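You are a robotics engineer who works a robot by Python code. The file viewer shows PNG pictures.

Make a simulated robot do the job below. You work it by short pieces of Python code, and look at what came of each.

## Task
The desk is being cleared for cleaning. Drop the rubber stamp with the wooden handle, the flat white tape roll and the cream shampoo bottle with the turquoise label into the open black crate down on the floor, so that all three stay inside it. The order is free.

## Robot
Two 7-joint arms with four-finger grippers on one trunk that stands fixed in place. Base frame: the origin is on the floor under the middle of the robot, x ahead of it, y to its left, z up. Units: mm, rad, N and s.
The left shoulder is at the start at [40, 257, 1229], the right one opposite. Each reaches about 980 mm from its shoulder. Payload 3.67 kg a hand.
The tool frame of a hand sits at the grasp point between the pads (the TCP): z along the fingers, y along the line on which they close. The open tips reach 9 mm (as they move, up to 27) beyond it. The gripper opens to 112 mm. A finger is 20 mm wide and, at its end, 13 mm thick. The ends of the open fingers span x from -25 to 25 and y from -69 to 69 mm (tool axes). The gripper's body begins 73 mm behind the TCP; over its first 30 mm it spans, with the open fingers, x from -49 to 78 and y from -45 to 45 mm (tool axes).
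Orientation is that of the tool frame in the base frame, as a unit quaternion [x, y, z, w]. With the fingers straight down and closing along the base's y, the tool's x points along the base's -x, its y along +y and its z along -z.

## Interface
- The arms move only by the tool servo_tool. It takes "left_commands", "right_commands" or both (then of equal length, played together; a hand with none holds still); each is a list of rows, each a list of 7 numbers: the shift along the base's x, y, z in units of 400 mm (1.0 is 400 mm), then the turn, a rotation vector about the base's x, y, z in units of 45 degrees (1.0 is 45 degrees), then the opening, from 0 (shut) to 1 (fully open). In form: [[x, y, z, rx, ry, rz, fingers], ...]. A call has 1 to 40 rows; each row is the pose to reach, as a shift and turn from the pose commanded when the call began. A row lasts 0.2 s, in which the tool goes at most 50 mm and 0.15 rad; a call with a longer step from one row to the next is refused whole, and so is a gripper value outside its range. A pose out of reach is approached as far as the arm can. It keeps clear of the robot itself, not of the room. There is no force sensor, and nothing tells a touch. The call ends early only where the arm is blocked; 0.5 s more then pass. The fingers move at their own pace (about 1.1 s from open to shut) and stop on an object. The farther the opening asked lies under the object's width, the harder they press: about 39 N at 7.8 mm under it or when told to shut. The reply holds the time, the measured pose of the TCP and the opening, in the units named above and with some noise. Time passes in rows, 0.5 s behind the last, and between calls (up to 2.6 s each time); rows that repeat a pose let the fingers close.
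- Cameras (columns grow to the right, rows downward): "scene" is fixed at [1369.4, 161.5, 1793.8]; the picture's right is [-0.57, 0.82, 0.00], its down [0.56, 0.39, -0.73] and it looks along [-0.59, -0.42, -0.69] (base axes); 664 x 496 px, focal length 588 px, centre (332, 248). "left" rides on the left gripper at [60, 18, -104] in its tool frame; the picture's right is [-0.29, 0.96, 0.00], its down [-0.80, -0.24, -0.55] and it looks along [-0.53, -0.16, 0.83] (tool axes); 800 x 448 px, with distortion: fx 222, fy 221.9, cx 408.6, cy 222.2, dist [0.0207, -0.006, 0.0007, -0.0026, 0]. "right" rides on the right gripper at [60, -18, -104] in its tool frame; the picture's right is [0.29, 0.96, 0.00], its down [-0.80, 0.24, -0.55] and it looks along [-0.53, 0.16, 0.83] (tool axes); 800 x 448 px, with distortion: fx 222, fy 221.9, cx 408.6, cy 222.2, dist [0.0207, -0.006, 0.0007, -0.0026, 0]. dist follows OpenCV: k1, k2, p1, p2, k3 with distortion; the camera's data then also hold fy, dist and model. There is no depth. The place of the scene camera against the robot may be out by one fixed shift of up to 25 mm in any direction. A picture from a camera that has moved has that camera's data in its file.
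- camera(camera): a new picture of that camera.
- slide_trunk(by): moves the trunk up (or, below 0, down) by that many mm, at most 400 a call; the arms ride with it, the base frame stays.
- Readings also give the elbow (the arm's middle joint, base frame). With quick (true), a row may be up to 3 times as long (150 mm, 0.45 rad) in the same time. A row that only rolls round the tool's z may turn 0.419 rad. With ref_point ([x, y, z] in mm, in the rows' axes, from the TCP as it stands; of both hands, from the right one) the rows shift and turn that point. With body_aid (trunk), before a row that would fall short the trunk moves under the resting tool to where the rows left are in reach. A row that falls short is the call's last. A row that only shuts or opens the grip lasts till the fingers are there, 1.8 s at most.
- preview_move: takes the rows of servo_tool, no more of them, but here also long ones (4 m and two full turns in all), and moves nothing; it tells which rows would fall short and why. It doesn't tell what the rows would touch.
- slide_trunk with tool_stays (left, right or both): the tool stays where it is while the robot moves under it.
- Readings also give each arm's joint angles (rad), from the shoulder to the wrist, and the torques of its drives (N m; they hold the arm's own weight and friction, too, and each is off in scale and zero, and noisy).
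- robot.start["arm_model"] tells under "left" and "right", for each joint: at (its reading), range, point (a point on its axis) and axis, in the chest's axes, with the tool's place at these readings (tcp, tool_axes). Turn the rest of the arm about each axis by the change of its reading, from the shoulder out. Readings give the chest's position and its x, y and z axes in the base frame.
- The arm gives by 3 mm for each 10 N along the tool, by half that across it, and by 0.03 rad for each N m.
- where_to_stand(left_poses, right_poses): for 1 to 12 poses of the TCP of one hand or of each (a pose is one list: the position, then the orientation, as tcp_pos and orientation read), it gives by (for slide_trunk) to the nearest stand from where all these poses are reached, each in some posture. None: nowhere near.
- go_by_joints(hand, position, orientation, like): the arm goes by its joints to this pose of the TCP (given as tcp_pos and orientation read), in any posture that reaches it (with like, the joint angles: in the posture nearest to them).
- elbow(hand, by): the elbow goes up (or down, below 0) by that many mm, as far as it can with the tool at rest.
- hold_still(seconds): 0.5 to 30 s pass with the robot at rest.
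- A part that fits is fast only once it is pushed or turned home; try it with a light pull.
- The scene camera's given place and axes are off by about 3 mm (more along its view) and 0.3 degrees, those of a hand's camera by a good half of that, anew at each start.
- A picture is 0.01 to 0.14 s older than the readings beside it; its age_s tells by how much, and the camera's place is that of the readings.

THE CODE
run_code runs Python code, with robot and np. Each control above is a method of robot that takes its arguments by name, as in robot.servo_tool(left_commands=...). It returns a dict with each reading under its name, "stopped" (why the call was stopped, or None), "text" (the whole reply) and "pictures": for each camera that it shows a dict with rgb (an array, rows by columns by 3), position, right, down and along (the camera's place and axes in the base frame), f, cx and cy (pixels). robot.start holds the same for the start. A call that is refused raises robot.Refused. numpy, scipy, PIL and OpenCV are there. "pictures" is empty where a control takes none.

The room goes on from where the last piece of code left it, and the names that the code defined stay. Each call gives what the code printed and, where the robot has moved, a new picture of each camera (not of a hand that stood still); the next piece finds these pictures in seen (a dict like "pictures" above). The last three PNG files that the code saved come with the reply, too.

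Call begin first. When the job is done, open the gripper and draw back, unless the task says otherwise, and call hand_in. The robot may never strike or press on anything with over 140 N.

Request:
begin()

```text
The code runs in /workdir/runs/start0.
clock: 0.0
left_tcp_pos: [503.7, -64.1, 1159.9]
left_orientation: [0.0, 1.0, 0.002, -0.001]
left_opening: 112.1
left_joint angles: [1.576, 0.201, -1.21, 1.564, 1.569, -1.932, 1.363]
left_joint torques: [26.25, 0.53, 12.45, -0.76, -0.19, 0.1, -0.04]
left_elbow: [389.1, 296.7, 1242.9]
right_tcp_pos: [392.2, -467.0, 1219.9]
right_orientation: [0.0, 1.0, 0.0, -0.001]
right_opening: 112.1
right_joint angles: [0.466, 1.848, -0.054, 2.012, 1.988, -1.831, 0.422]
right_joint torques: [11.88, 15.44, 8.64, -3.85, -0.13, -0.03, -0.15]
right_elbow: [23.7, -593.0, 1327.4]
trunk travel left (down, up): [-350.0, 164.0]
chest position: [4.2, -3.5, 1228.1]
chest axes: [[1.0, 0.0002, -0.0039], [-0.0002, 1.0, 0.0022], [0.0039, -0.0022, 1.0]]
at 0 s; pictures: scene, right, left
```

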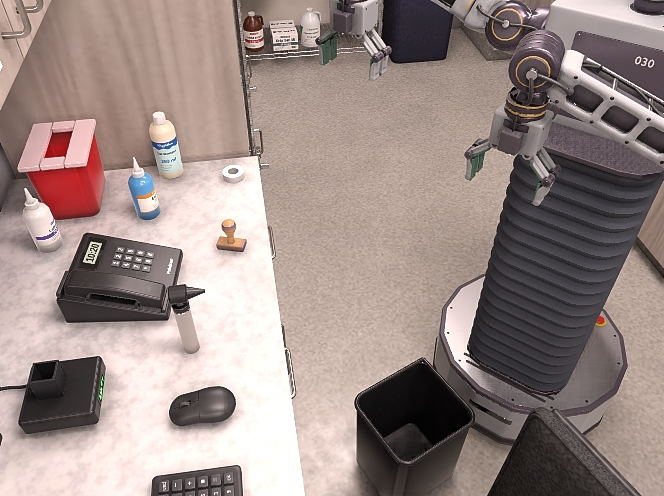

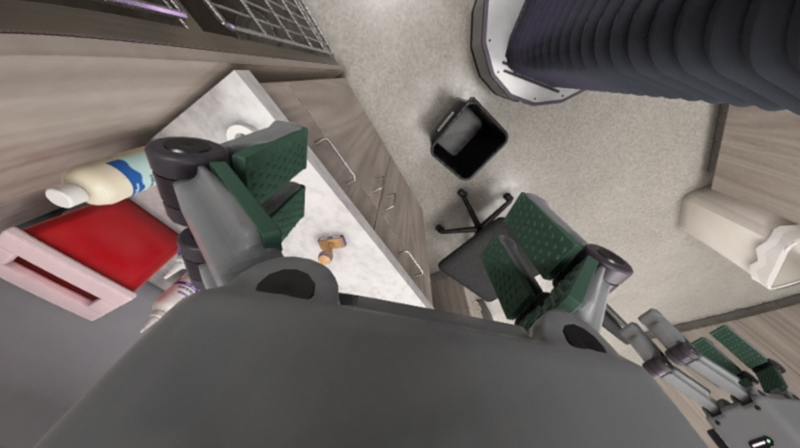

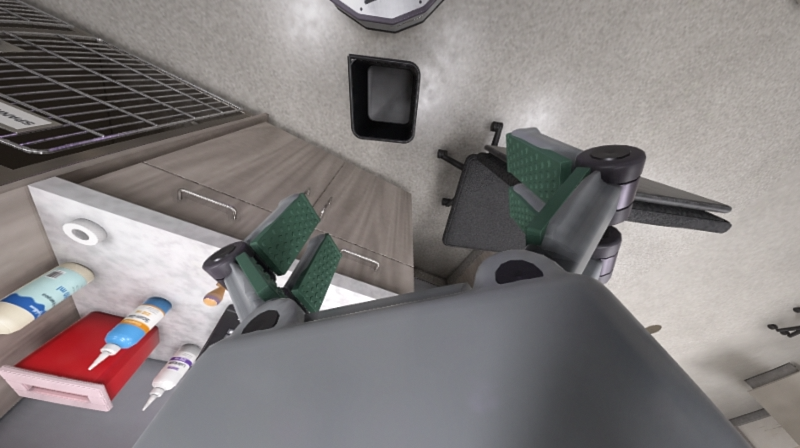

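```python
from PIL import Image
import cv2
s=robot.start
print(s.keys())
for k,p in s['pictures'].items():
    print(k,{a:(b if a!='rgb' else b.shape) for a,b in p.items()})
print(s['arm_model'])
def save(p,name,box=None,sc=2):
    im=Image.fromarray(p['rgb'] if isinstance(p,dict) else p)
    if box: im=im.crop(box)
    im=im.resize((int(im.width*sc),int(im.height*sc)),Image.LANCZOS); im.save(name)
P0=s['pictures']
save(P0['scene'],'a.png',(0,80,332,330),4)
save(P0['scene'],'b.png',None,2)
save(P0['left'],'c.png',None,2)
```

```text
dict_keys(['stopped', 'text', 'clock', 'left_tcp_pos', 'left_orientation', 'left_opening', 'left_joint angles', 'left_joint torques', 'left_elbow', 'right_tcp_pos', 'right_orientation', 'right_opening', 'right_joint angles', 'right_joint torques', 'right_elbow', 'trunk travel left (down, up)', 'chest position', 'chest axes', 'pictures', 'arm_model'])
scene {'position': array([1369.4,  161.5, 1793.8]), 'right': array([-0.573 ,  0.8196,  0.    ]), 'down': array([ 0.5642,  0.3944, -0.7254]), 'along': array([-0.5945, -0.4156, -0.6884]), 'f': 588.3, 'cx': 332.0, 'cy': 248.0, 'age_s': 0.11, 'rgb': (496, 664, 3)}
right {'position': array([ 331.3, -485.1, 1323.1]), 'right': array([-0.289 ,  0.9574,  0.0014]), 'down': array([0.7983, 0.2402, 0.5523]), 'along': array([ 0.5284,  0.1607, -0.8336]), 'f': 222.0, 'cx': 408.6, 'cy': 222.2, 'fy': 221.9, 'dist': array([ 0.0207, -0.006 ,  0.0007, -0.0026,  0.    ]), 'model': 'radial', 'age_s': 0.112, 'rgb': (448, 800, 3)}
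left {'position': array([ 443.9,  -47.1, 1262.6]), 'right': array([2.881e-01, 9.575e-01, 2.000e-04]), 'down': array([ 0.7973, -0.2401,  0.5538]), 'along': array([ 0.5303, -0.1594, -0.8327]), 'f': 222.0, 'cx': 408.6, 'cy': 222.2, 'fy': 221.9, 'dist': array([ 0.0207, -0.006 ,  0.0007, -0.0026,  0.    ]), 'model': 'radial', 'age_s': 0.132, 'rgb': (448, 800, 3)}
{'left': {'at': [1.57533, 0.20001, -1.20934, 1.56312, 1.56992, -1.93156, 1.36363], 'range': [[-1.15192, 2.96706], [-0.40143, 2.56563], [-2.56563, 2.56563], [0.03491, 2.51327], [-2.86234, 2.86234], [-2.00713, 2.00713], [-3.00197, 3.00197]], 'point': [[35.3, 183.8, 0.7], [35.3, 259.2, 0.5], [138.6, 280.2, 1.3], [385.6, 299.4, 14.8], [441.6, 189.2, 60.6], [493.3, -59.2, 157.7], [493.7, -59.4, 102.7]], 'axis': [[0.0, -1.0, 0.0022], [-0.0085, 0.0022, 1.0], [-0.98, -0.1987, -0.0078], [0.0782, -0.3487, -0.934], [-0.1902, 0.9144, -0.3573], [-0.9786, -0.2059, -0.006], [-0.0068, 0.0034, 1.0]], 'slides': [False, False, False, False, False, False, False], 'tcp': [494.8, -60.0, -63.8], 'tool_axes': [[-1.0, -0.0003, -0.0068], [-0.0003, 1.0, -0.0034], [0.0068, -0.0034, -1.0]]}, 'right': {'at': [0.46653, 1.84848, -0.05411, 2.01219, 1.98828, -1.8312, 0.42254], 'range': [[-1.15192, 2.96706], [-0.40143, 2.56563], [-2.56563, 2.56563], [0.03491, 2.51327], [-2.86234, 2.86234], [-2.00713, 2.00713], [-3.00197, 3.00197]], 'point': [[35.3, -178.4, 1.5], [35.3, -253.8, 1.6], [22.2, -355.2, 27.6], [21.1, -592.1, 101.4], [142.5, -569.5, 147.7], [381.4, -461.4, 218.9], [381.8, -461.6, 163.9]], 'axis': [[0.0, -1.0, 0.0022], [-0.8914, -0.001, -0.4532], [-0.1242, -0.9612, 0.2465], [-0.387, 0.2756, 0.8799], [0.8792, 0.398, 0.262], [0.411, -0.9116, 0.0055], [0.0065, -0.0031, -1.0]], 'slides': [False, False, False, False, False, False, False], 'tcp': [382.8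, -462.1, -2.6], 'tool_axes': [[-1.0, -0.001, -0.0065], [-0.001, 1.0, -0.0031], [0.0065, -0.0031, -1.0]]}}
at 0 s; pictures: a.png, b.png, c.png
```

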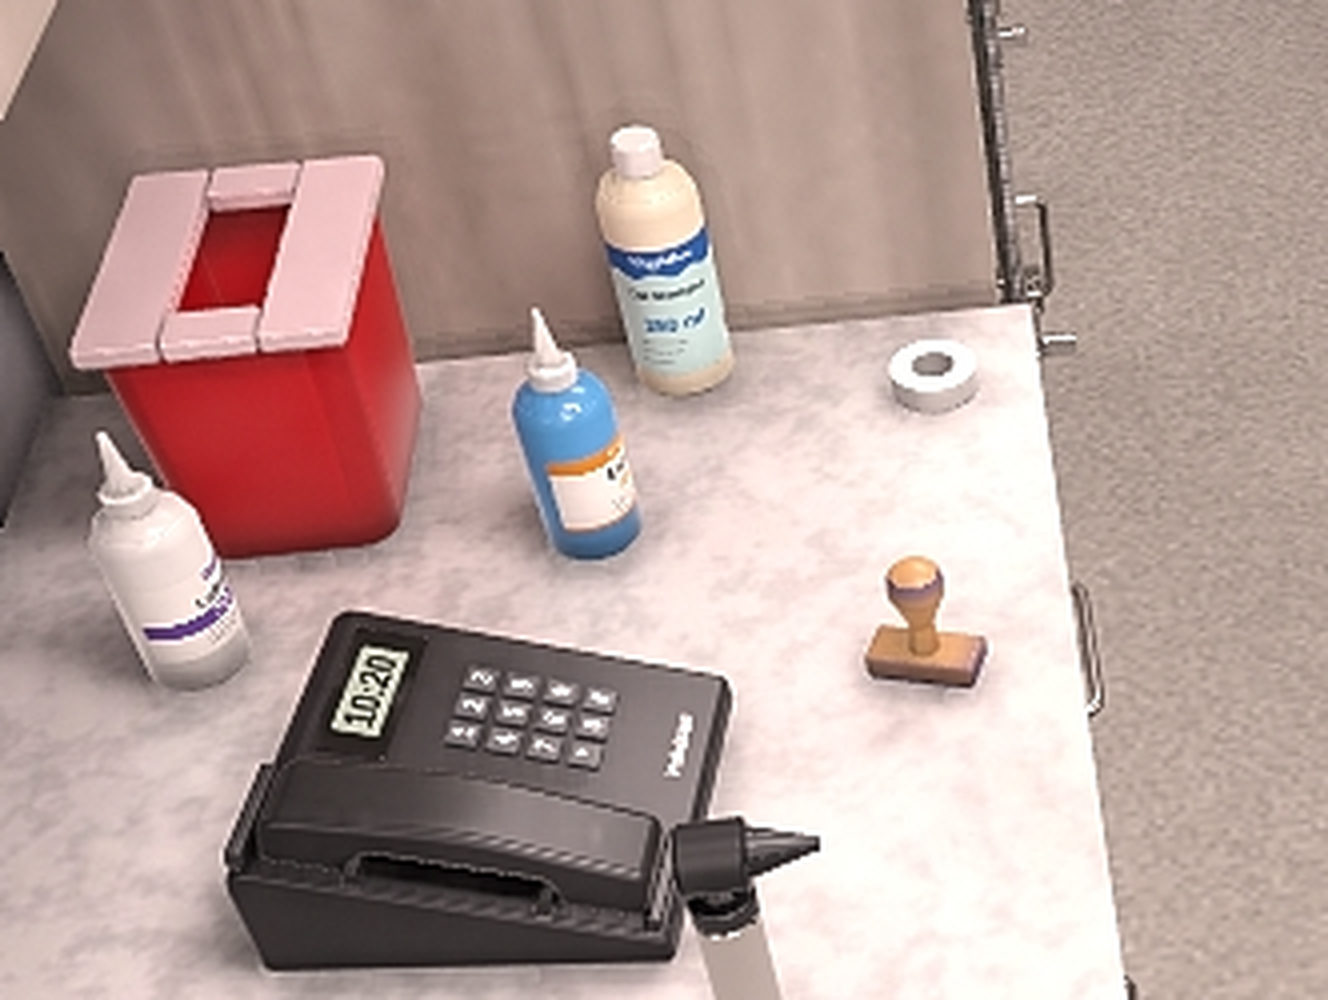

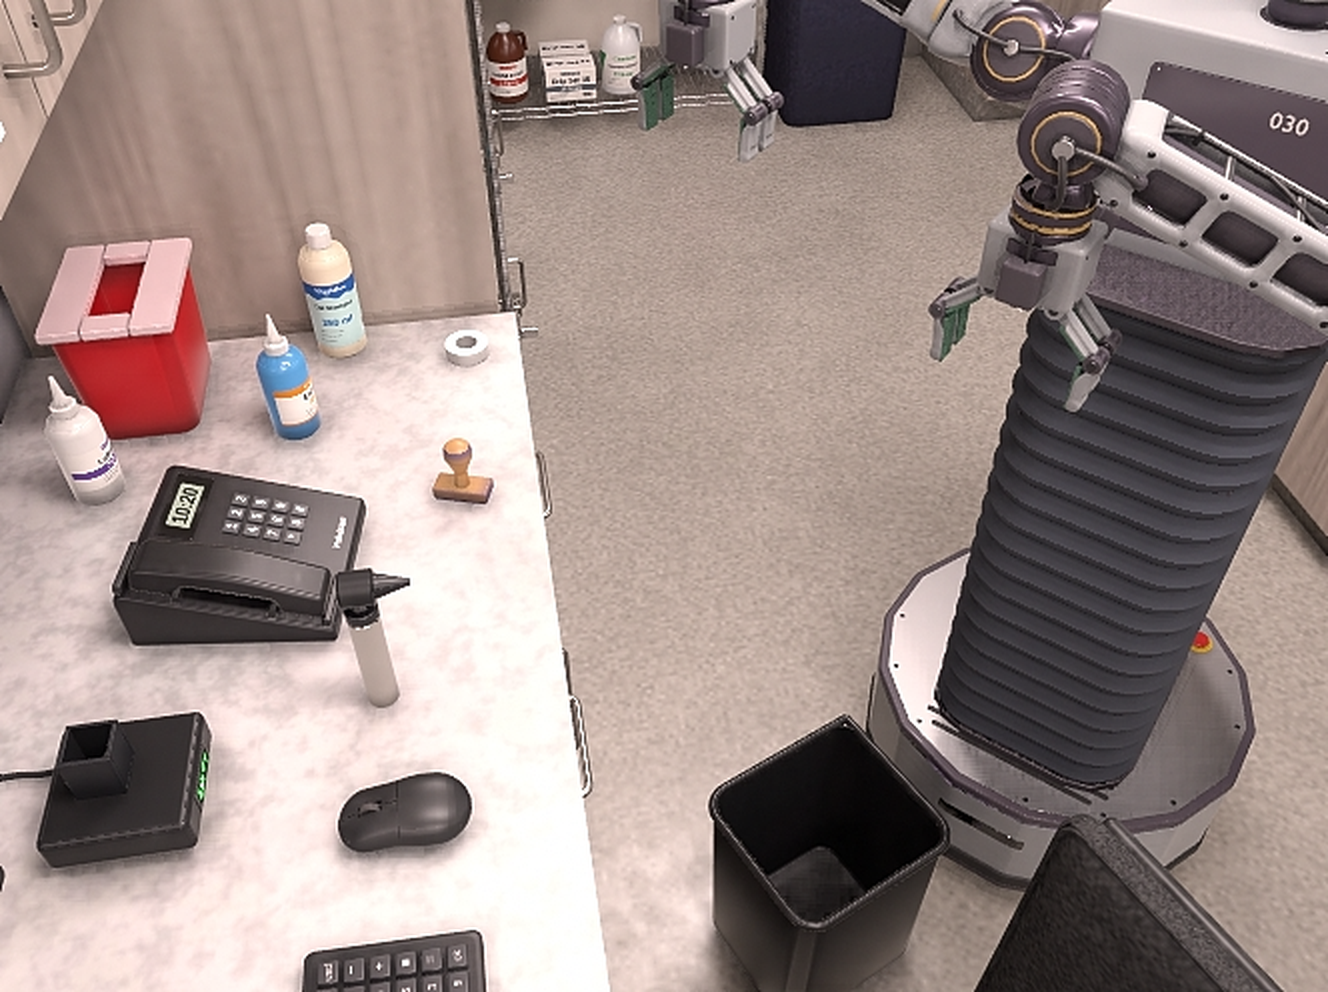

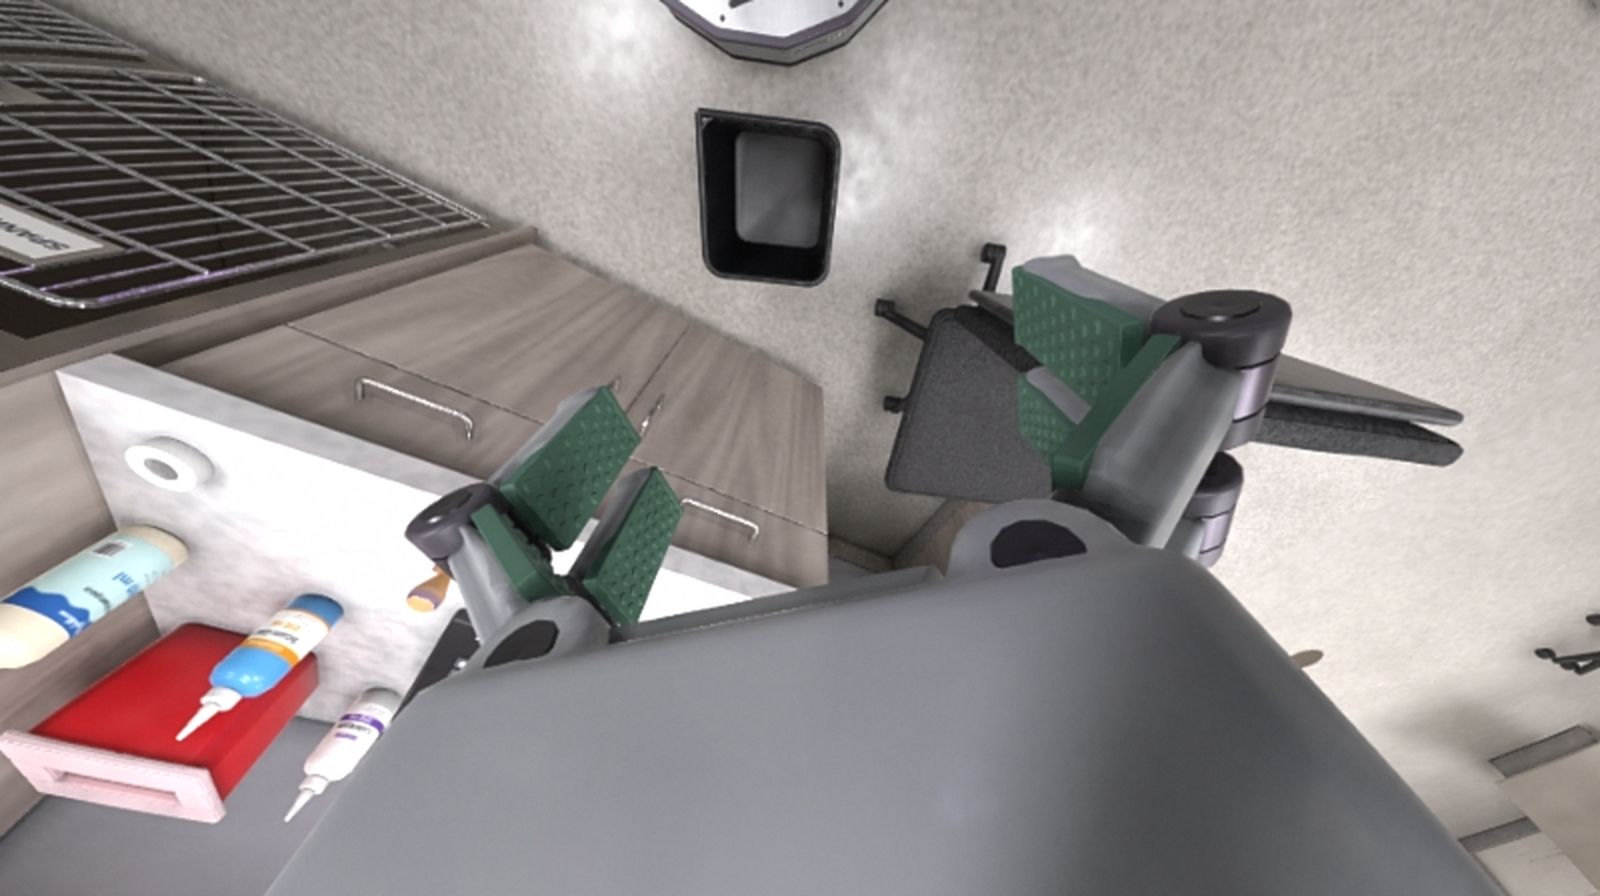

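```python
def ray(p,uv):
    u,v=uv
    if 'dist' in p:
        K=np.array([[p['f'],0,p['cx']],[0,p['fy'],p['cy']],[0,0,1]])
        x,y=cv2.undistortPointsIter(np.array([[[u,v]]],float),K,np.array(p['dist']),None,None,(3,100,1e-9)).ravel()
    else: x,y=(u-p['cx'])/p['f'],(v-p['cy'])/p['f']
    d=np.array(p['along'])+x*np.array(p['right'])+y*np.array(p['down'])
    return np.array(p['position'],float),d/np.linalg.norm(d)
def proj(p,X):
    X=np.atleast_2d(X).astype(float)-p['position']
    c=np.stack([X@p['right'],X@p['down'],X@p['along']],1)
    if 'dist' in p:
        K=np.array([[p['f'],0,p['cx']],[0,p['fy'],p['cy']],[0,0,1]])
        return cv2.projectPoints(c,np.zeros(3),np.zeros(3),K,np.array(p['dist']))[0].reshape(-1,2)
    return c[:,:2]/c[:,2:]*p['f']+[p['cx'],p['cy']]
def tri(*obs):
    A=np.zeros((3,3));b=np.zeros(3);R=[]
    for p,uv in obs:
        o,d=ray(p,uv);M=np.eye(3)-np.outer(d,d);A+=M;b+=M@o;R.append((o,M))
    X=np.linalg.solve(A,b)
    return X.round(1),[round(float(np.linalg.norm(M@(X-o))),1) for o,M in R]
def onz(p,uv,z):
    o,d=ray(p,uv);return (o+d*(z-o[2])/d[2]).round(1)
S,L,Rr=P0['scene'],P0['left'],P0['right']
print('tape top',tri((S,(233.3,171.5)),(L,(79,234))))
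print('corner',tri((S,(258,156.5)),(L,(29,186)),(Rr,(235,70))))
print('stamp top',tri((S,(228.6,224)),(L,(211,300)),(Rr,(325,259))))
print('shampoo cap',tri((S,(159,115)),(Rr,(55,196))))
print('blue tip',tri((S,(134,157.5)),(L,(89.5,369.5))))
print('white tip',tri((S,(25.5,188.5)),(L,(143.5,410)),(Rr,(140,331))))
print('bin corner',tri((S,(423,358)),(L,(349,55)),(Rr,(473,97))))
save(Rr,'c.png',None,2)
```

```text
tape top (array([ 512.8, -743.9,  902.6]), [1.0, 1.0])
corner (array([ 409.1, -751.3,  886. ]), [1.6, 2.2, 1.4])
stamp top (array([ 711.9, -566.4,  954.8]), [4.2, 2.4, 3.0])
shampoo cap (array([ 592.4, -885.1, 1057.3]), [0.5, 0.5])
blue tip (array([ 739.1, -809.6, 1046.2]), [2.6, 2.6])
white tip (array([ 942.3, -904.2, 1045.2]), [4.8, 2.2, 3.1])
bin corner (array([ 333.6, -222.1,  318.9]), [2.2, 4.3, 6.3])
at 0 s; pictures: c.png
```

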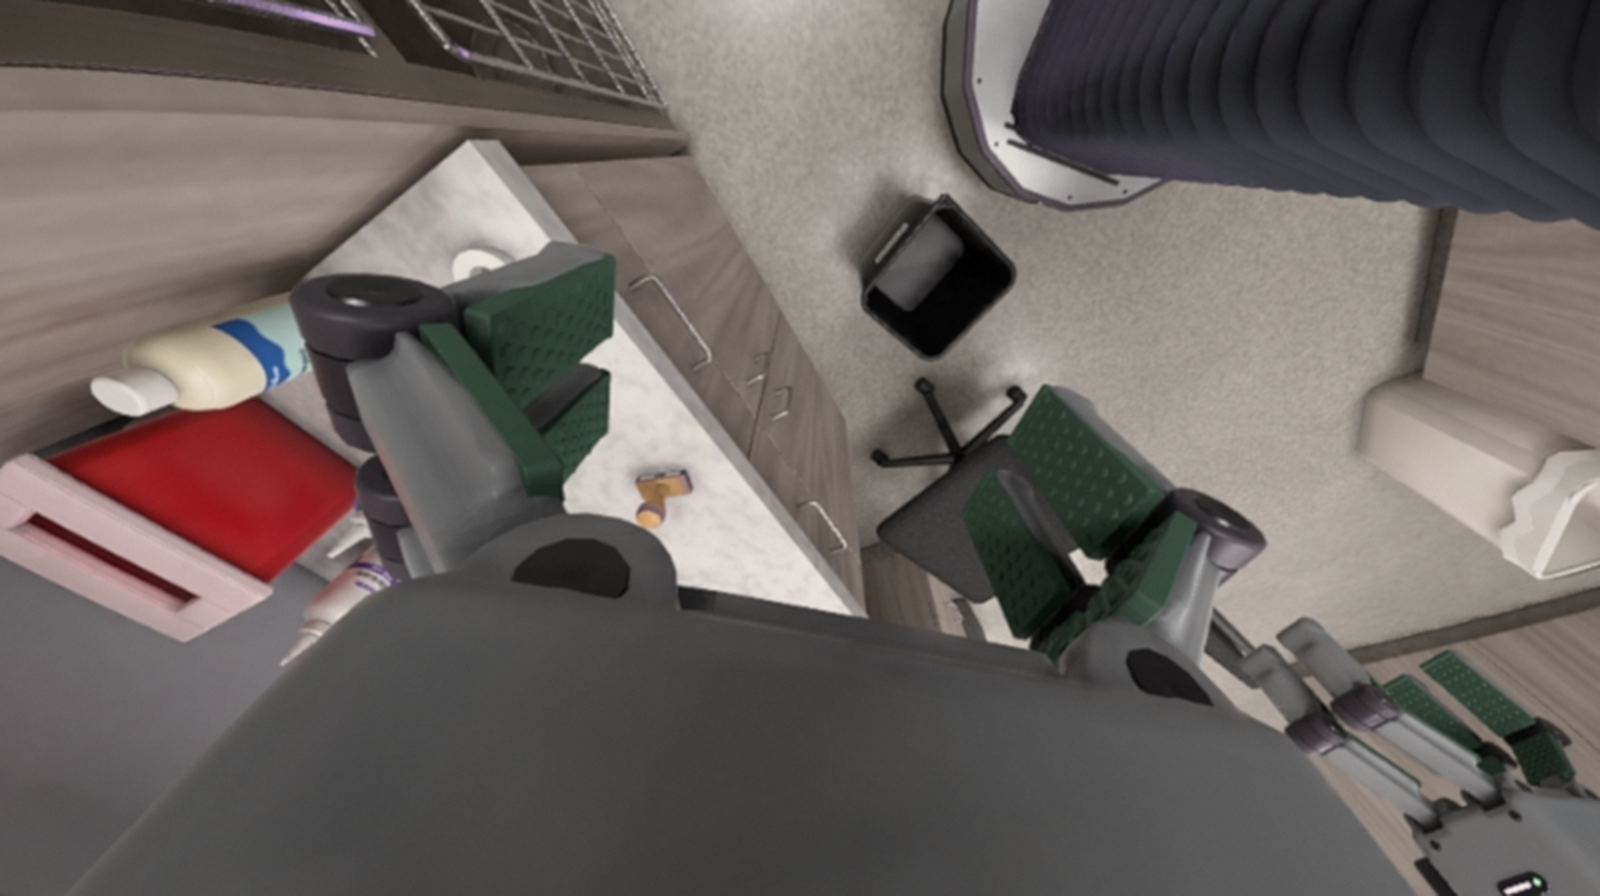

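```python
Z=885
for n,uv in dict(corner=(258,156.5),edge=(304,496),wallA=(250,157),wallB=(105,171),wallC=(15,179),tape=(233.3,177),shamp=(171,171.5),blue=(149,212.5),stampbase=(231.5,246),st1=(216.5,248),st2=(244,251.5),red1=(101,213),red2=(105,180),red3=(55,218),white=(49,244),oto=(191,347),ph1=(183,255),ph2=(168,320),mouse=(203,408)).items():
    print(n,onz(S,uv,Z))
for zz in (300,320,340):
  print(zz)
  for n,p,uvs in (('S',S,[(423,358),(355,400),(403,464),(475,418)]),('L',L,[(349,55),(352,139),(415,143),(420,62)]),('R',Rr,[(473,97),(430,148),(466,181),(510,137)])):
    print(n,[onz(p,u,zz)[:2].tolist() for u in uvs])
print('floor',[onz(L,u,5).tolist() for u in [(368,65),(368,121),(409,125),(412,69)]])
save(S,'a.png',(330,330,560,496),5)
save(L,'b.png',(300,20,480,180),6)
save(Rr,'c.png',(400,60,560,200),6)
```

```text
corner [ 406.  -754.3  885. ]
edge [1068.3 -102.1  885. ]
wallA [ 420.  -770.4  885. ]
wallB [  684.5 -1038.3   885. ]
wallC [  839.3 -1199.5   885. ]
tape [ 512.6 -747.1  885. ]
shamp [ 587.6 -895.9  885. ]
blue [ 734.6 -817.4  885. ]
stampbase [ 708.9 -576.4  885. ]
st1 [ 733.1 -599.6  885. ]
st2 [ 706.3 -541.5  885. ]
red1 [ 801.7 -910.2  885. ]
red2 [  710.  -1007.2   885. ]
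red3 [ 876.3 -984.8  885. ]
white [ 940.3 -918.9  885. ]
oto [ 963.2 -450.4  885. ]
ph1 [ 792.3 -644.9  885. ]
ph2 [ 941.7 -535.2  885. ]
mouse [1045.8 -339.3  885. ]
300
S [[322.3, -228.4], [565.8, -318.9], [655.1, -107.4], [420.0, -8.8]]
L [[335.4, -227.2], [591.8, -336.2], [681.8, -90.1], [423.5, 2.0]]
R [[328.0, -213.9], [566.4, -311.3], [665.2, -87.4], [420.5, 9.9]]
320
S [[336.3, -223.2], [576.6, -312.5], [664.7, -103.8], [432.7, -6.6]]
L [[337.7, -223.5], [588.7, -330.2], [676.9, -89.2], [423.9, 1.0]]
R [[328.0, -219.2], [561.8, -314.7], [658.7, -95.1], [418.7, 0.3]]
340
S [[350.3, -217.9], [587.4, -306.0], [674.3, -100.2], [445.4, -4.3]]
L [[340.0, -219.7], [585.6, -324.2], [671.9, -88.3], [424.3, -0.0]]
R [[328.1, -224.5], [557.2, -318.1], [652.2, -102.9], [417.0, -9.4]]
floor [[360.0, -214.9, 5.0], [578.5, -307.0, 5.0], [657.7, -108.3, 5.0], [431.8, -25.4, 5.0]]
at 0 s; pictures: a.png, b.png, c.png
```

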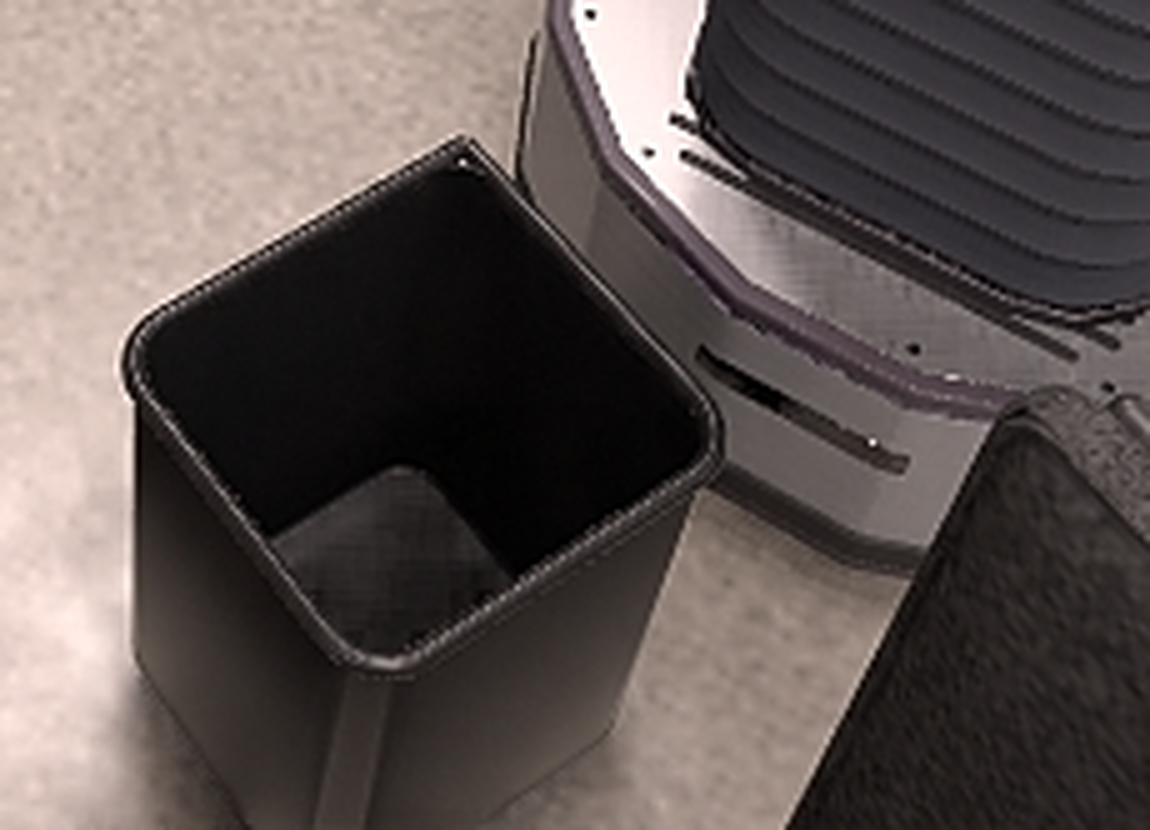

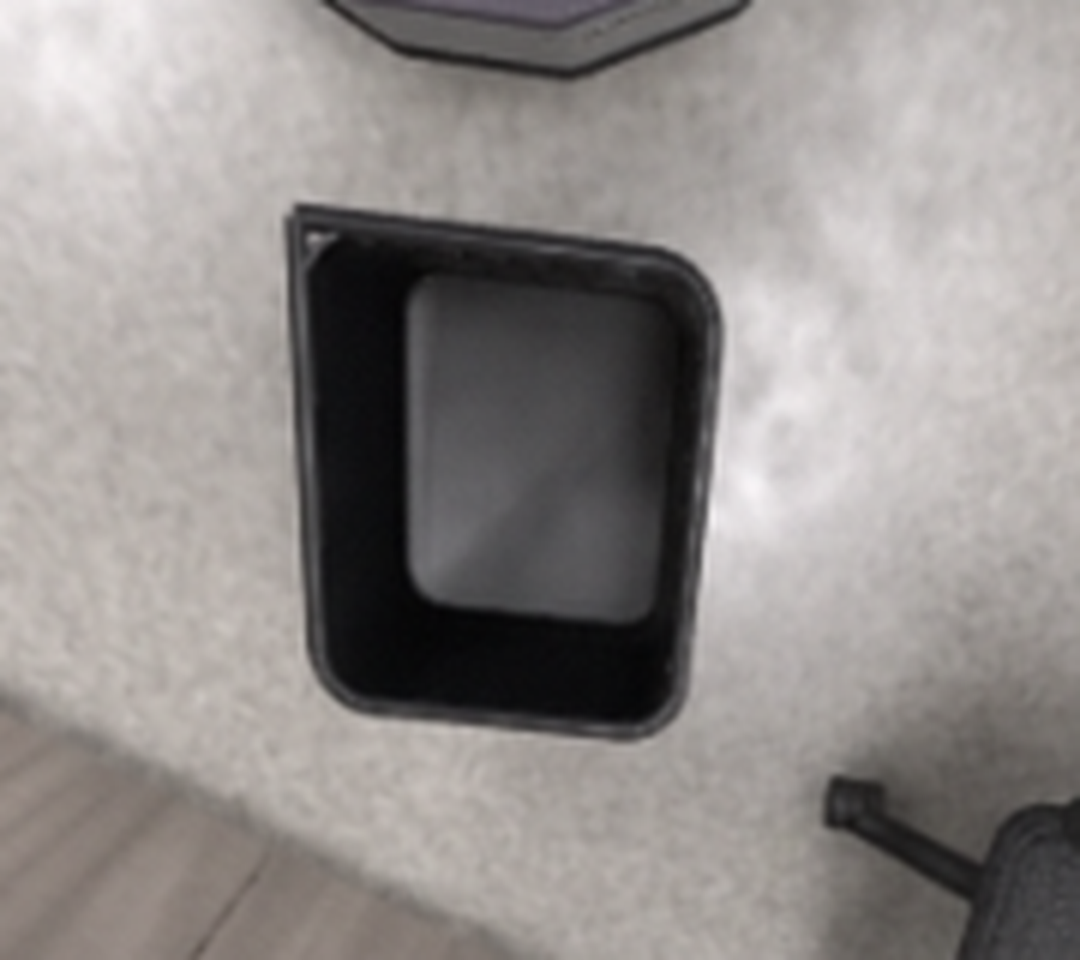

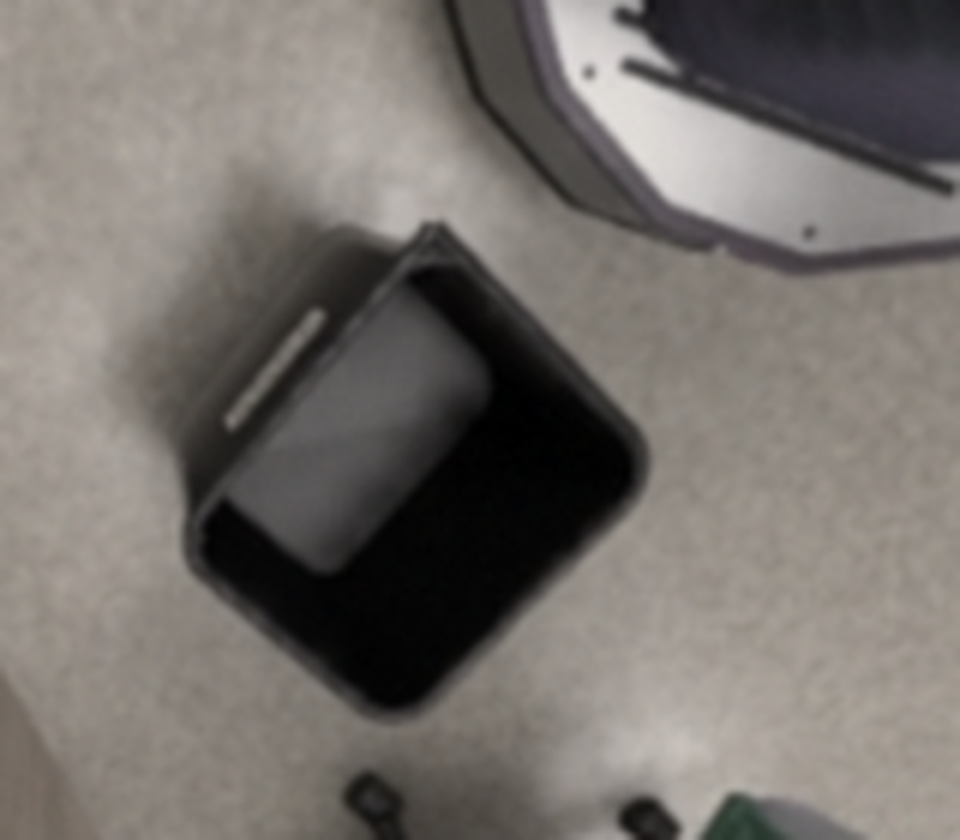

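```python
from scipy.spatial.transform import Rotation as Rot
st={'r':robot.start}
def cur(h): 
    r=st['r']; return np.array(r[h+'_tcp_pos'],float),Rot.from_quat(r[h+'_orientation'])
cmd={h:[*cur(h),1.0] for h in('left','right')}
AM=robot.start['arm_model']
def fk(h,q,r=None):
    r=r or st['r'];m=AM[h]
    R=np.eye(3);t=np.zeros(3);pts=[]
    for i in range(7):
        p=np.array(m['point'][i]);a=np.array(m['axis'][i]);a=a/np.linalg.norm(a)
        pts.append(R@p+t)
        Ri=Rot.from_rotvec(a*(q[i]-m['at'][i])).as_matrix()
        t=R@(p-Ri@p)+t;R=R@Ri
    pts.append(R@np.array(m['tcp'])+t)
    C=np.array(r['chest axes']).T;c=np.array(r['chest position'])
    return np.array(pts)@C.T+c, C@R@np.array(m['tool_axes']).T
O=np.array([406,-754.]);U=np.array([0.712,0.702]);W=np.array([0.702,-0.712])
def uw(p):
    p=np.atleast_2d(p);return np.c_[(p[:,:2]-O)@U,(p[:,:2]-O)@W,p[:,2]].round(1)
def mkR(z,x):
    z=np.array(z,float);z/=np.linalg.norm(z);x=np.array(x,float);x-=z*(x@z);x/=np.linalg.norm(x)
    return Rot.from_matrix(np.c_[x,np.cross(z,x),z])
def rows(h,way,step=35,rstep=0.11):
    p0,R0,g0=cmd[h];out=[];pa,Ra,ga=p0,R0,g0
    for (p,R,g) in way:
        p=pa if p is None else np.array(p,float);R=Ra if R is None else R;g=ga if g is None else g
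        rv=(R*Ra.inv()).as_rotvec()
        n=max(1,int(np.ceil(max(np.linalg.norm(p-pa)/step,np.linalg.norm(rv)/rstep))))
        for i in range(1,n+1):
            s_=i/n;pi=pa+(p-pa)*s_;Ri=Rot.from_rotvec(rv*s_)*Ra
            out.append((pi,Ri,g))
        pa,Ra,ga=p,R,g
    return out
def enc(h,rs):
    p0,R0,_=cmd[h]
    return [[*((p-p0)/400).tolist(),*((R*R0.inv()).as_rotvec()/(np.pi/4)).tolist(),float(g)] for p,R,g in rs]
def show(h):
    r=st['r'];p,R=cur(h)
    print(h,'tcp',p,'err',(p-cmd[h][0]).round(1),'rot err',np.degrees((R*cmd[h][1].inv()).magnitude()).round(2),'open',r[h+'_opening'],'elbow',r[h+'_elbow'],'q',r[h+'_joint angles'],'chest z',r['chest position'][2],'stopped',r['stopped'])
def prev(h,way,**k):
    rs=rows(h,way,**k)
    if len(rs)>40: rs=rows(h,way,step=100,rstep=0.3)
    r=robot.preview_move(**{h+'_commands':enc(h,rs)});print(len(rs),'rows:',r['text']);return r
def go(h,way,step=35,rstep=0.11,**k):
    rs=rows(h,way,step,rstep)
    while rs:
        ch,rs=rs[:40],rs[40:]
        r=robot.servo_tool(**{h+'_commands':enc(h,ch)},**k);st['r']=r
        cmd[h]=list(ch[-1])
        if r['stopped'] or np.linalg.norm(cur(h)[0]-cmd[h][0])>12:
            print('!!',r['text']);show(h);cmd[h]=[*cur(h),cmd[h][2]];return False
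    show(h);return True
def trunk(by,**k):
    r=robot.slide_trunk(by=by,**k);st['r']=r
    for h in cmd: cmd[h]=[*cur(h),cmd[h][2]]
    print('trunk',r['chest position'],r['stopped'],r['trunk travel left (down, up)'])
print(fk('right',st['r']['right_joint angles'])[0].round())
print('chair back',tri((S,(543,408)),(L,(731,208))),tri((S,(543,408)),(L,(730,228))))
for z in (900,1000,1100): print(z,onz(S,(543,408),z),onz(S,(640,494),z),onz(L,(731,208),z),onz(L,(640,178),z))
print('seat',onz(L,(443,243),480),onz(L,(468,154),480))
# side wall plane intersections
def onu(p,uv,u0=0):
    o,d=ray(p,uv);t=(u0-(o[:2]-O)@U)/(d[:2]@U);return o+d*t
print('upper cab', uw(onu(S,(52,0))),uw(onu(S,(0,105))),'tall edge',uw(onu(S,(232,0))),uw(onu(S,(249,150))))
print(uw(np.array([[420,-770.4,885],[684.5,-1038.3,885],[587.6,-895.9,885],[592.4,-885.1,1057],[512.8,-744,902],[737,-813,1046]])))
```

```text
[[  40. -182. 1229.]
 [  40. -257. 1229.]
 [  27. -359. 1255.]
 [  26. -596. 1328.]
 [ 148. -573. 1374.]
 [ 387. -465. 1444.]
 [ 387. -465. 1389.]
 [ 387. -466. 1223.]]
chair back (array([ 720.5,  208. , 1006.9]), [84.9, 84.9]) (array([ 736.3,  206.1, 1020.6]), [80.0, 80.0])
900 [716.9 147.  900. ] [775.9 322.3 900. ] [817.5 470.2 900. ] [702.  291.2 900. ]
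1000 [ 789.9  148.6 1000. ] [ 842.3  304.3 1000. ] [ 714.5  327.5 1000. ] [ 630.8  197.9 1000. ]
1100 [ 862.9  150.2 1100. ] [ 908.7  286.3 1100. ] [ 611.4  184.9 1100. ] [ 559.6  104.6 1100. ]
seat [1095.1  -80.6  480. ] [726.9  86.  480. ]
upper cab [[  -0.   392.3 1323.4]] [[  -0.   579.2 1095.6]] tall edge [[  -0.    21.3 1300.1]] [[ -0.   22.1 908.4]]
[[  -1.5   21.5  885. ]
 [  -1.3  397.9  885. ]
 [  29.7  228.5  885. ]
 [  40.7  224.2 1057. ]
 [  83.1   67.9  902. ]
 [ 194.3  274.4 1046. ]]
at 0 s; pictures: none, as the robot has not moved
```

```python
prev('left',[((380,260,1260),None,None)])
Rl=mkR((0.15,-0.15,-1),(-0.7,0.7,0))
prev('right',[((560,-560,1120),Rl,None)])
```

```text
11 rows: every row is in reach
8 rows: every row is in reach
at 0 s; pictures: scene
```

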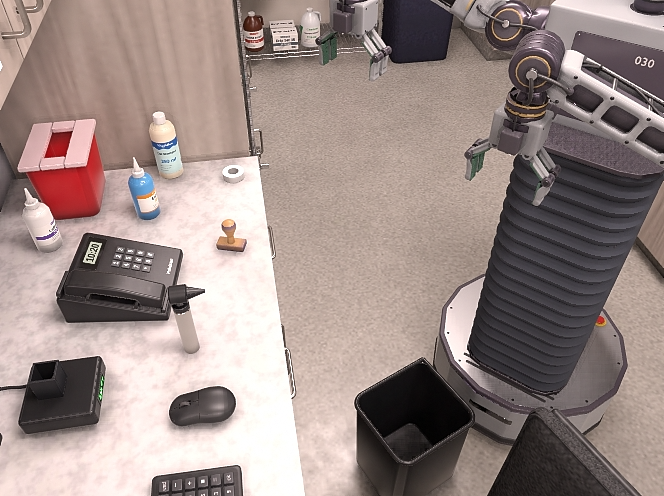

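```python
go('left',[((380,260,1260),None,None)])
Rl=mkR((0.25,-0.25,-1),(-0.7,0.7,0))
go('right',[((570,-590,1090),Rl,None)])
```

```text
left tcp [ 377.6  259.9 1259.8] err [-2.4 -0.1 -0.2] rot err 0.0 open 112.1 elbow [190.8, 566.3, 1304.1] q [1.988, 1.161, -1.312, 2.131, 2.089, -2.0, 1.108] chest z 1226.3 stopped None
right tcp [ 568.5 -588.2 1091.8] err [-1.5  1.8  1.8] rot err 0.24 open 112.1 elbow [119.9, -572.9, 1361.0] q [-0.323, 1.997, 0.194, 1.67, 1.663, -1.196, 1.044] chest z 1230.3 stopped None
at 6 s; pictures: scene, right, left
```

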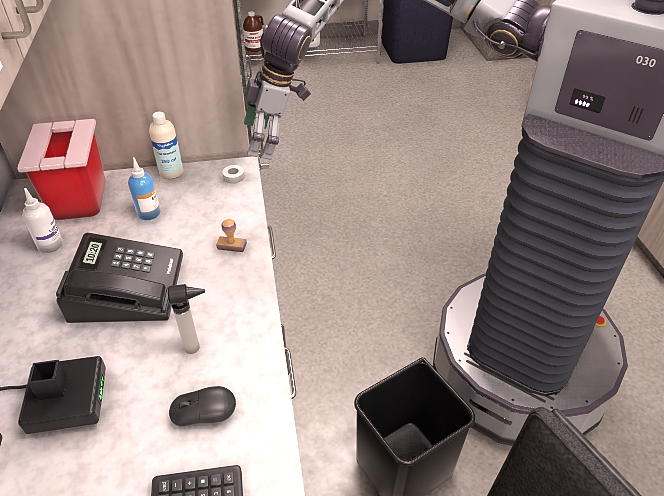

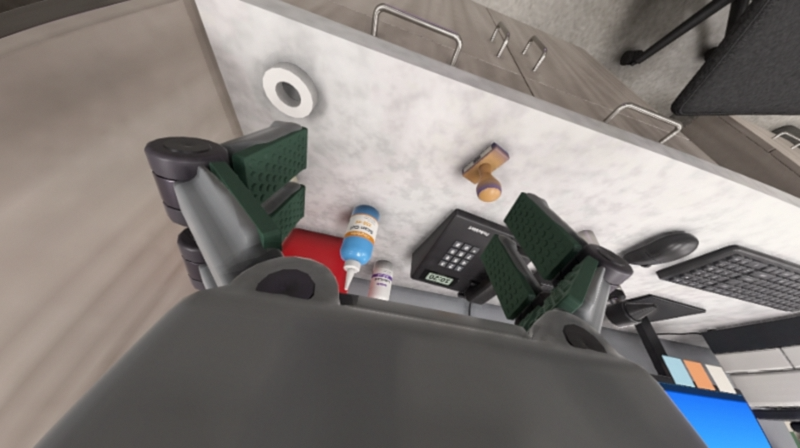

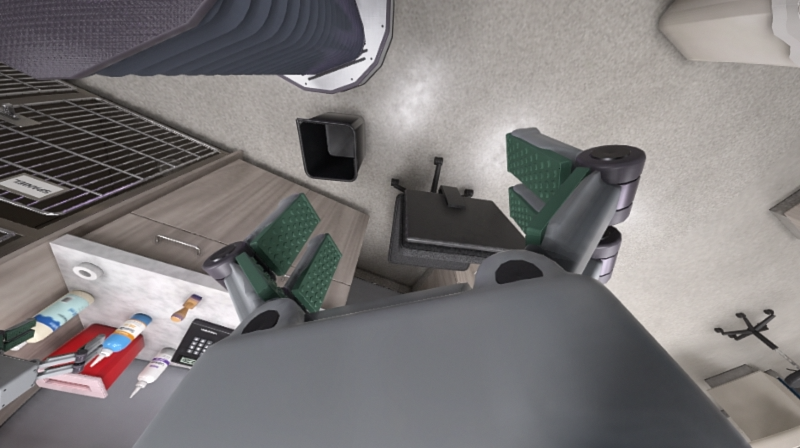

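```python
R1=seen['right'];L1=seen['left'];S1=seen['scene']
print(R1['position'])
save(R1,'a.png',(440,125,540,215),10)
save(R1,'b.png',(180,0,340,140),7)
save(S1,'c.png',(205,155,275,260),10)
```

```text
[ 492.1 -536.6 1169.5]
at 6 s; pictures: a.png, b.png, c.png
```

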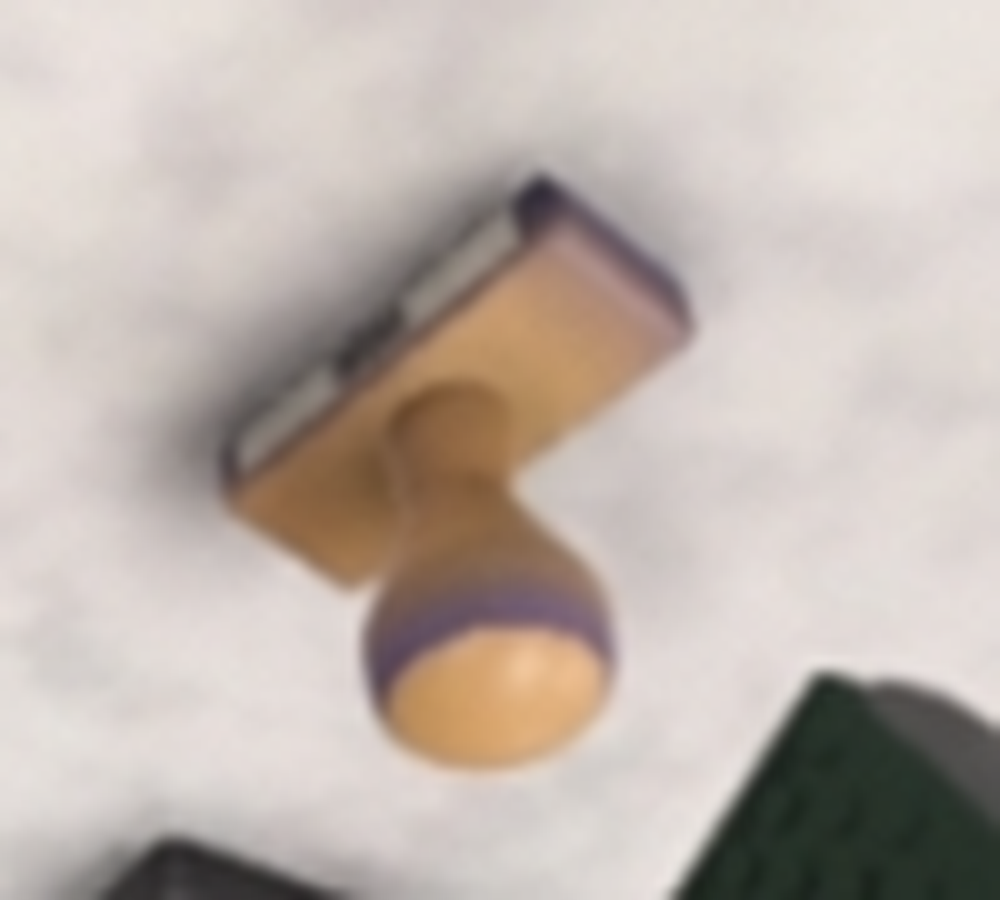

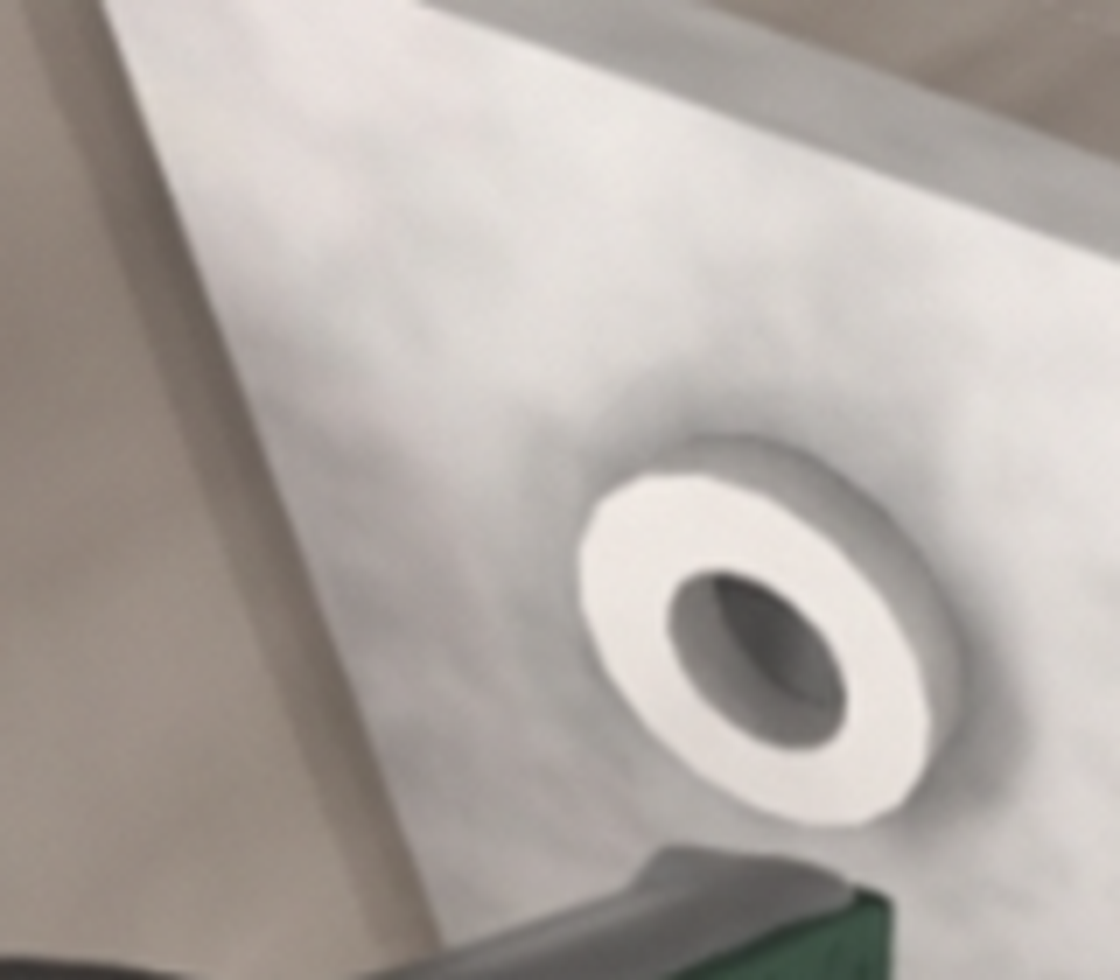

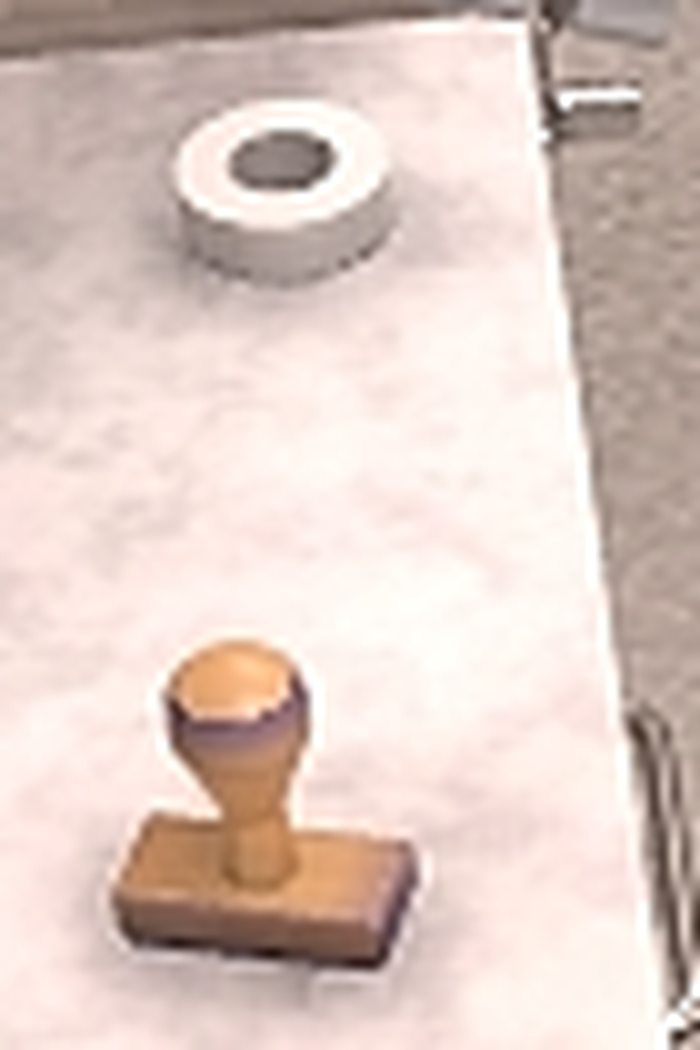

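```python
def c(box,sc,x,y): return (box[0]+x/sc-0.5,box[1]+y/sc-0.5)
a=lambda x,y:c((440,125),10,x,y); b=lambda x,y:c((180,0),7,x,y); s_=lambda x,y:c((205,155),10,x,y)
print('knob',tri((R1,a(490,655)),(S1,s_(238,708))), tri((R1,a(490,655)),(Rr,(325,257))))
print('c1',tri((R1,a(232,505)),(S1,s_(152,815))))
print('c2',tri((R1,a(350,588)),(S1,s_(113,890))))
print('c3',tri((R1,a(692,330)),(S1,s_(380,925))))
print('c4',tri((R1,a(555,215)),(S1,s_(415,843))))
print('tape',tri((R1,b(757,660)),(S1,s_(282,160))),tri((R1,b(757,660)),(L,(78.5,234))))
for z in (895,900,905):
    pts=np.array([onz(R1,b(*q),z) for q in [(580,560),(600,500),(680,473),(800,520),(900,630),(930,720),(910,795),(840,827),(720,790),(615,670)]])
    A=np.c_[2*pts[:,:2],np.ones(len(pts))];x=np.linalg.lstsq(A,(pts[:,:2]**2).sum(1),rcond=None)[0];print(z,x[:2],np.sqrt(x[2]+x[:2]@x[:2]))
for z in (880,885,890):
    print(z,uw(np.array([onz(R1,b(*q),z) for q in [(420,0),(1119,260),(100,0),(440,940),(760,437),(900,530),(965,660)]]+[onz(R1,(600,125),z),onz(R1,(799,204),z)])).tolist())
print('knob dia',np.linalg.norm(onz(R1,a(365,650),940)-onz(R1,a(615,650),940)))
```

```text
knob (array([ 713.2, -566.4,  952.7]), [3.9, 3.9]) (array([ 693.5, -561.1,  968.1]), [0.8, 0.8])
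c1 (array([ 714.6, -598.8,  905.6]), [3.8, 3.8])
c2 (array([ 737.9, -588.1,  905.9]), [4.3, 4.3])
c3 (array([ 711.4, -533.6,  905.3]), [4.0, 4.0])
c4 (array([ 686.3, -545.8,  904.5]), [3.7, 3.7])
tape (array([ 513.6, -742.1,  905.8]), [2.8, 2.8]) (array([ 512.8, -740. ,  904.1]), [0.3, 0.3])
895 [ 514.64651877 -747.013131  ] 28.292483043812908
900 [ 514.24427575 -743.201137  ] 27.778904269824068
905 [ 513.8070461  -739.36736168] 27.27458109014745
880 [[41.7, 0.4, 880.0], [137.2, -0.6, 880.0], [-3.6, 14.3, 880.0], [-2.4, 166.0, 880.0], [80.5, 41.6, 880.0], [101.9, 48.5, 880.0], [111.8, 66.9, 880.0], [461.5, -11.0, 880.0], [849.4, -11.5, 880.0]]
885 [[44.7, -1.3, 885.0], [138.6, -2.2, 885.0], [0.2, 12.4, 885.0], [1.4, 161.4, 885.0], [82.8, 39.2, 885.0], [103.9, 46.0, 885.0], [113.6, 64.1, 885.0], [457.3, -12.4, 885.0], [838.4, -12.9, 885.0]]
890 [[47.6, -2.9, 890.0], [140.0, -3.8, 890.0], [3.9, 10.6, 890.0], [5.1, 156.9, 890.0], [85.1, 36.9, 890.0], [105.8, 43.5, 890.0], [115.3, 61.3, 890.0], [453.0, -13.8, 890.0], [827.4, -14.3, 890.0]]
knob dia 32.89756829919196
at 6 s; pictures: none, as the robot has not moved
```

```python
t=np.radians(15);ax=np.array([-0.447,0.894,0])
zs=np.array([*(-ax[:2]*np.sin(t)),-np.cos(t)]);Rs=mkR(zs,ax)
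knob=np.array([713,-566,948.])
prev('right',[(knob-zs*80,Rs,0.65),(knob,None,None)])
go('right',[(knob-zs*80,Rs,0.65),(None,None,None),(None,None,None)])
```

```text
8 rows: every row is in reach
right tcp [ 702.5 -546.7 1026.1] err [-1.2  0.8  0.8] rot err 0.21 open 72.9 elbow [286.2, -476.8, 1350.4] q [-0.998, 2.423, 0.49, 1.094, 2.035, -1.134, 1.22] chest z 1227.8 stopped None
at 8 s; pictures: scene, right
```

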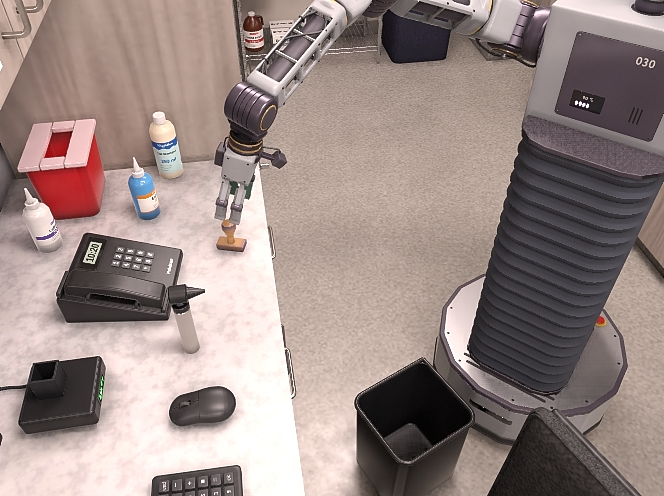

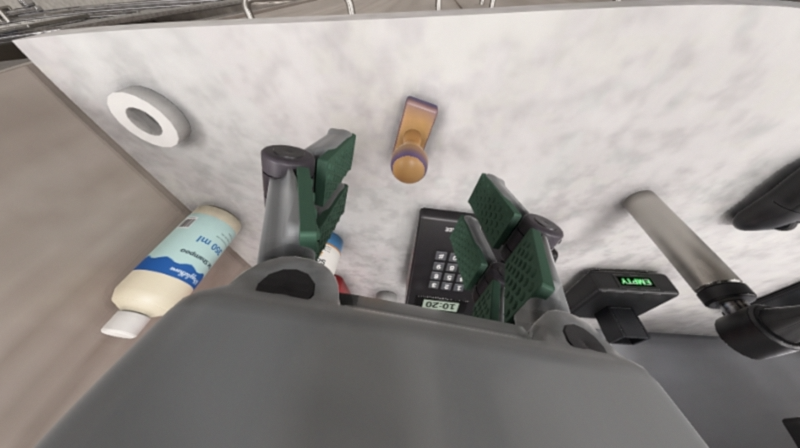

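```python
R2=seen['right'];S2=seen['scene']
save(R2,'a.png',(310,80,530,240),5)
save(R2,'b.png',(80,180,260,350),6)
print('knob',tri((R2,(409,164)),(R1,a(490,655))),tri((R2,(409,164)),(S1,s_(238,708))))
print(proj(R2,[[713,-566,948],[714.6,-598.8,905.6],[737.9,-588.1,905.9],[711.4,-533.6,905.3],[686.3,-545.8,904.5],[513.5,-741,903]]))
```

```text
knob (array([ 710. , -562.9,  952.7]), [0.1, 0.1]) (array([ 712.4, -568. ,  950.8]), [3.8, 3.8])
[[409.5565138  165.33468356]
 [392.64447287 162.23438419]
 [415.1905911  169.64561012]
 [436.02149243 115.12168919]
 [406.23578079 104.26660973]
 [148.92954381 122.50197396]]
at 8 s; pictures: a.png, b.png
```

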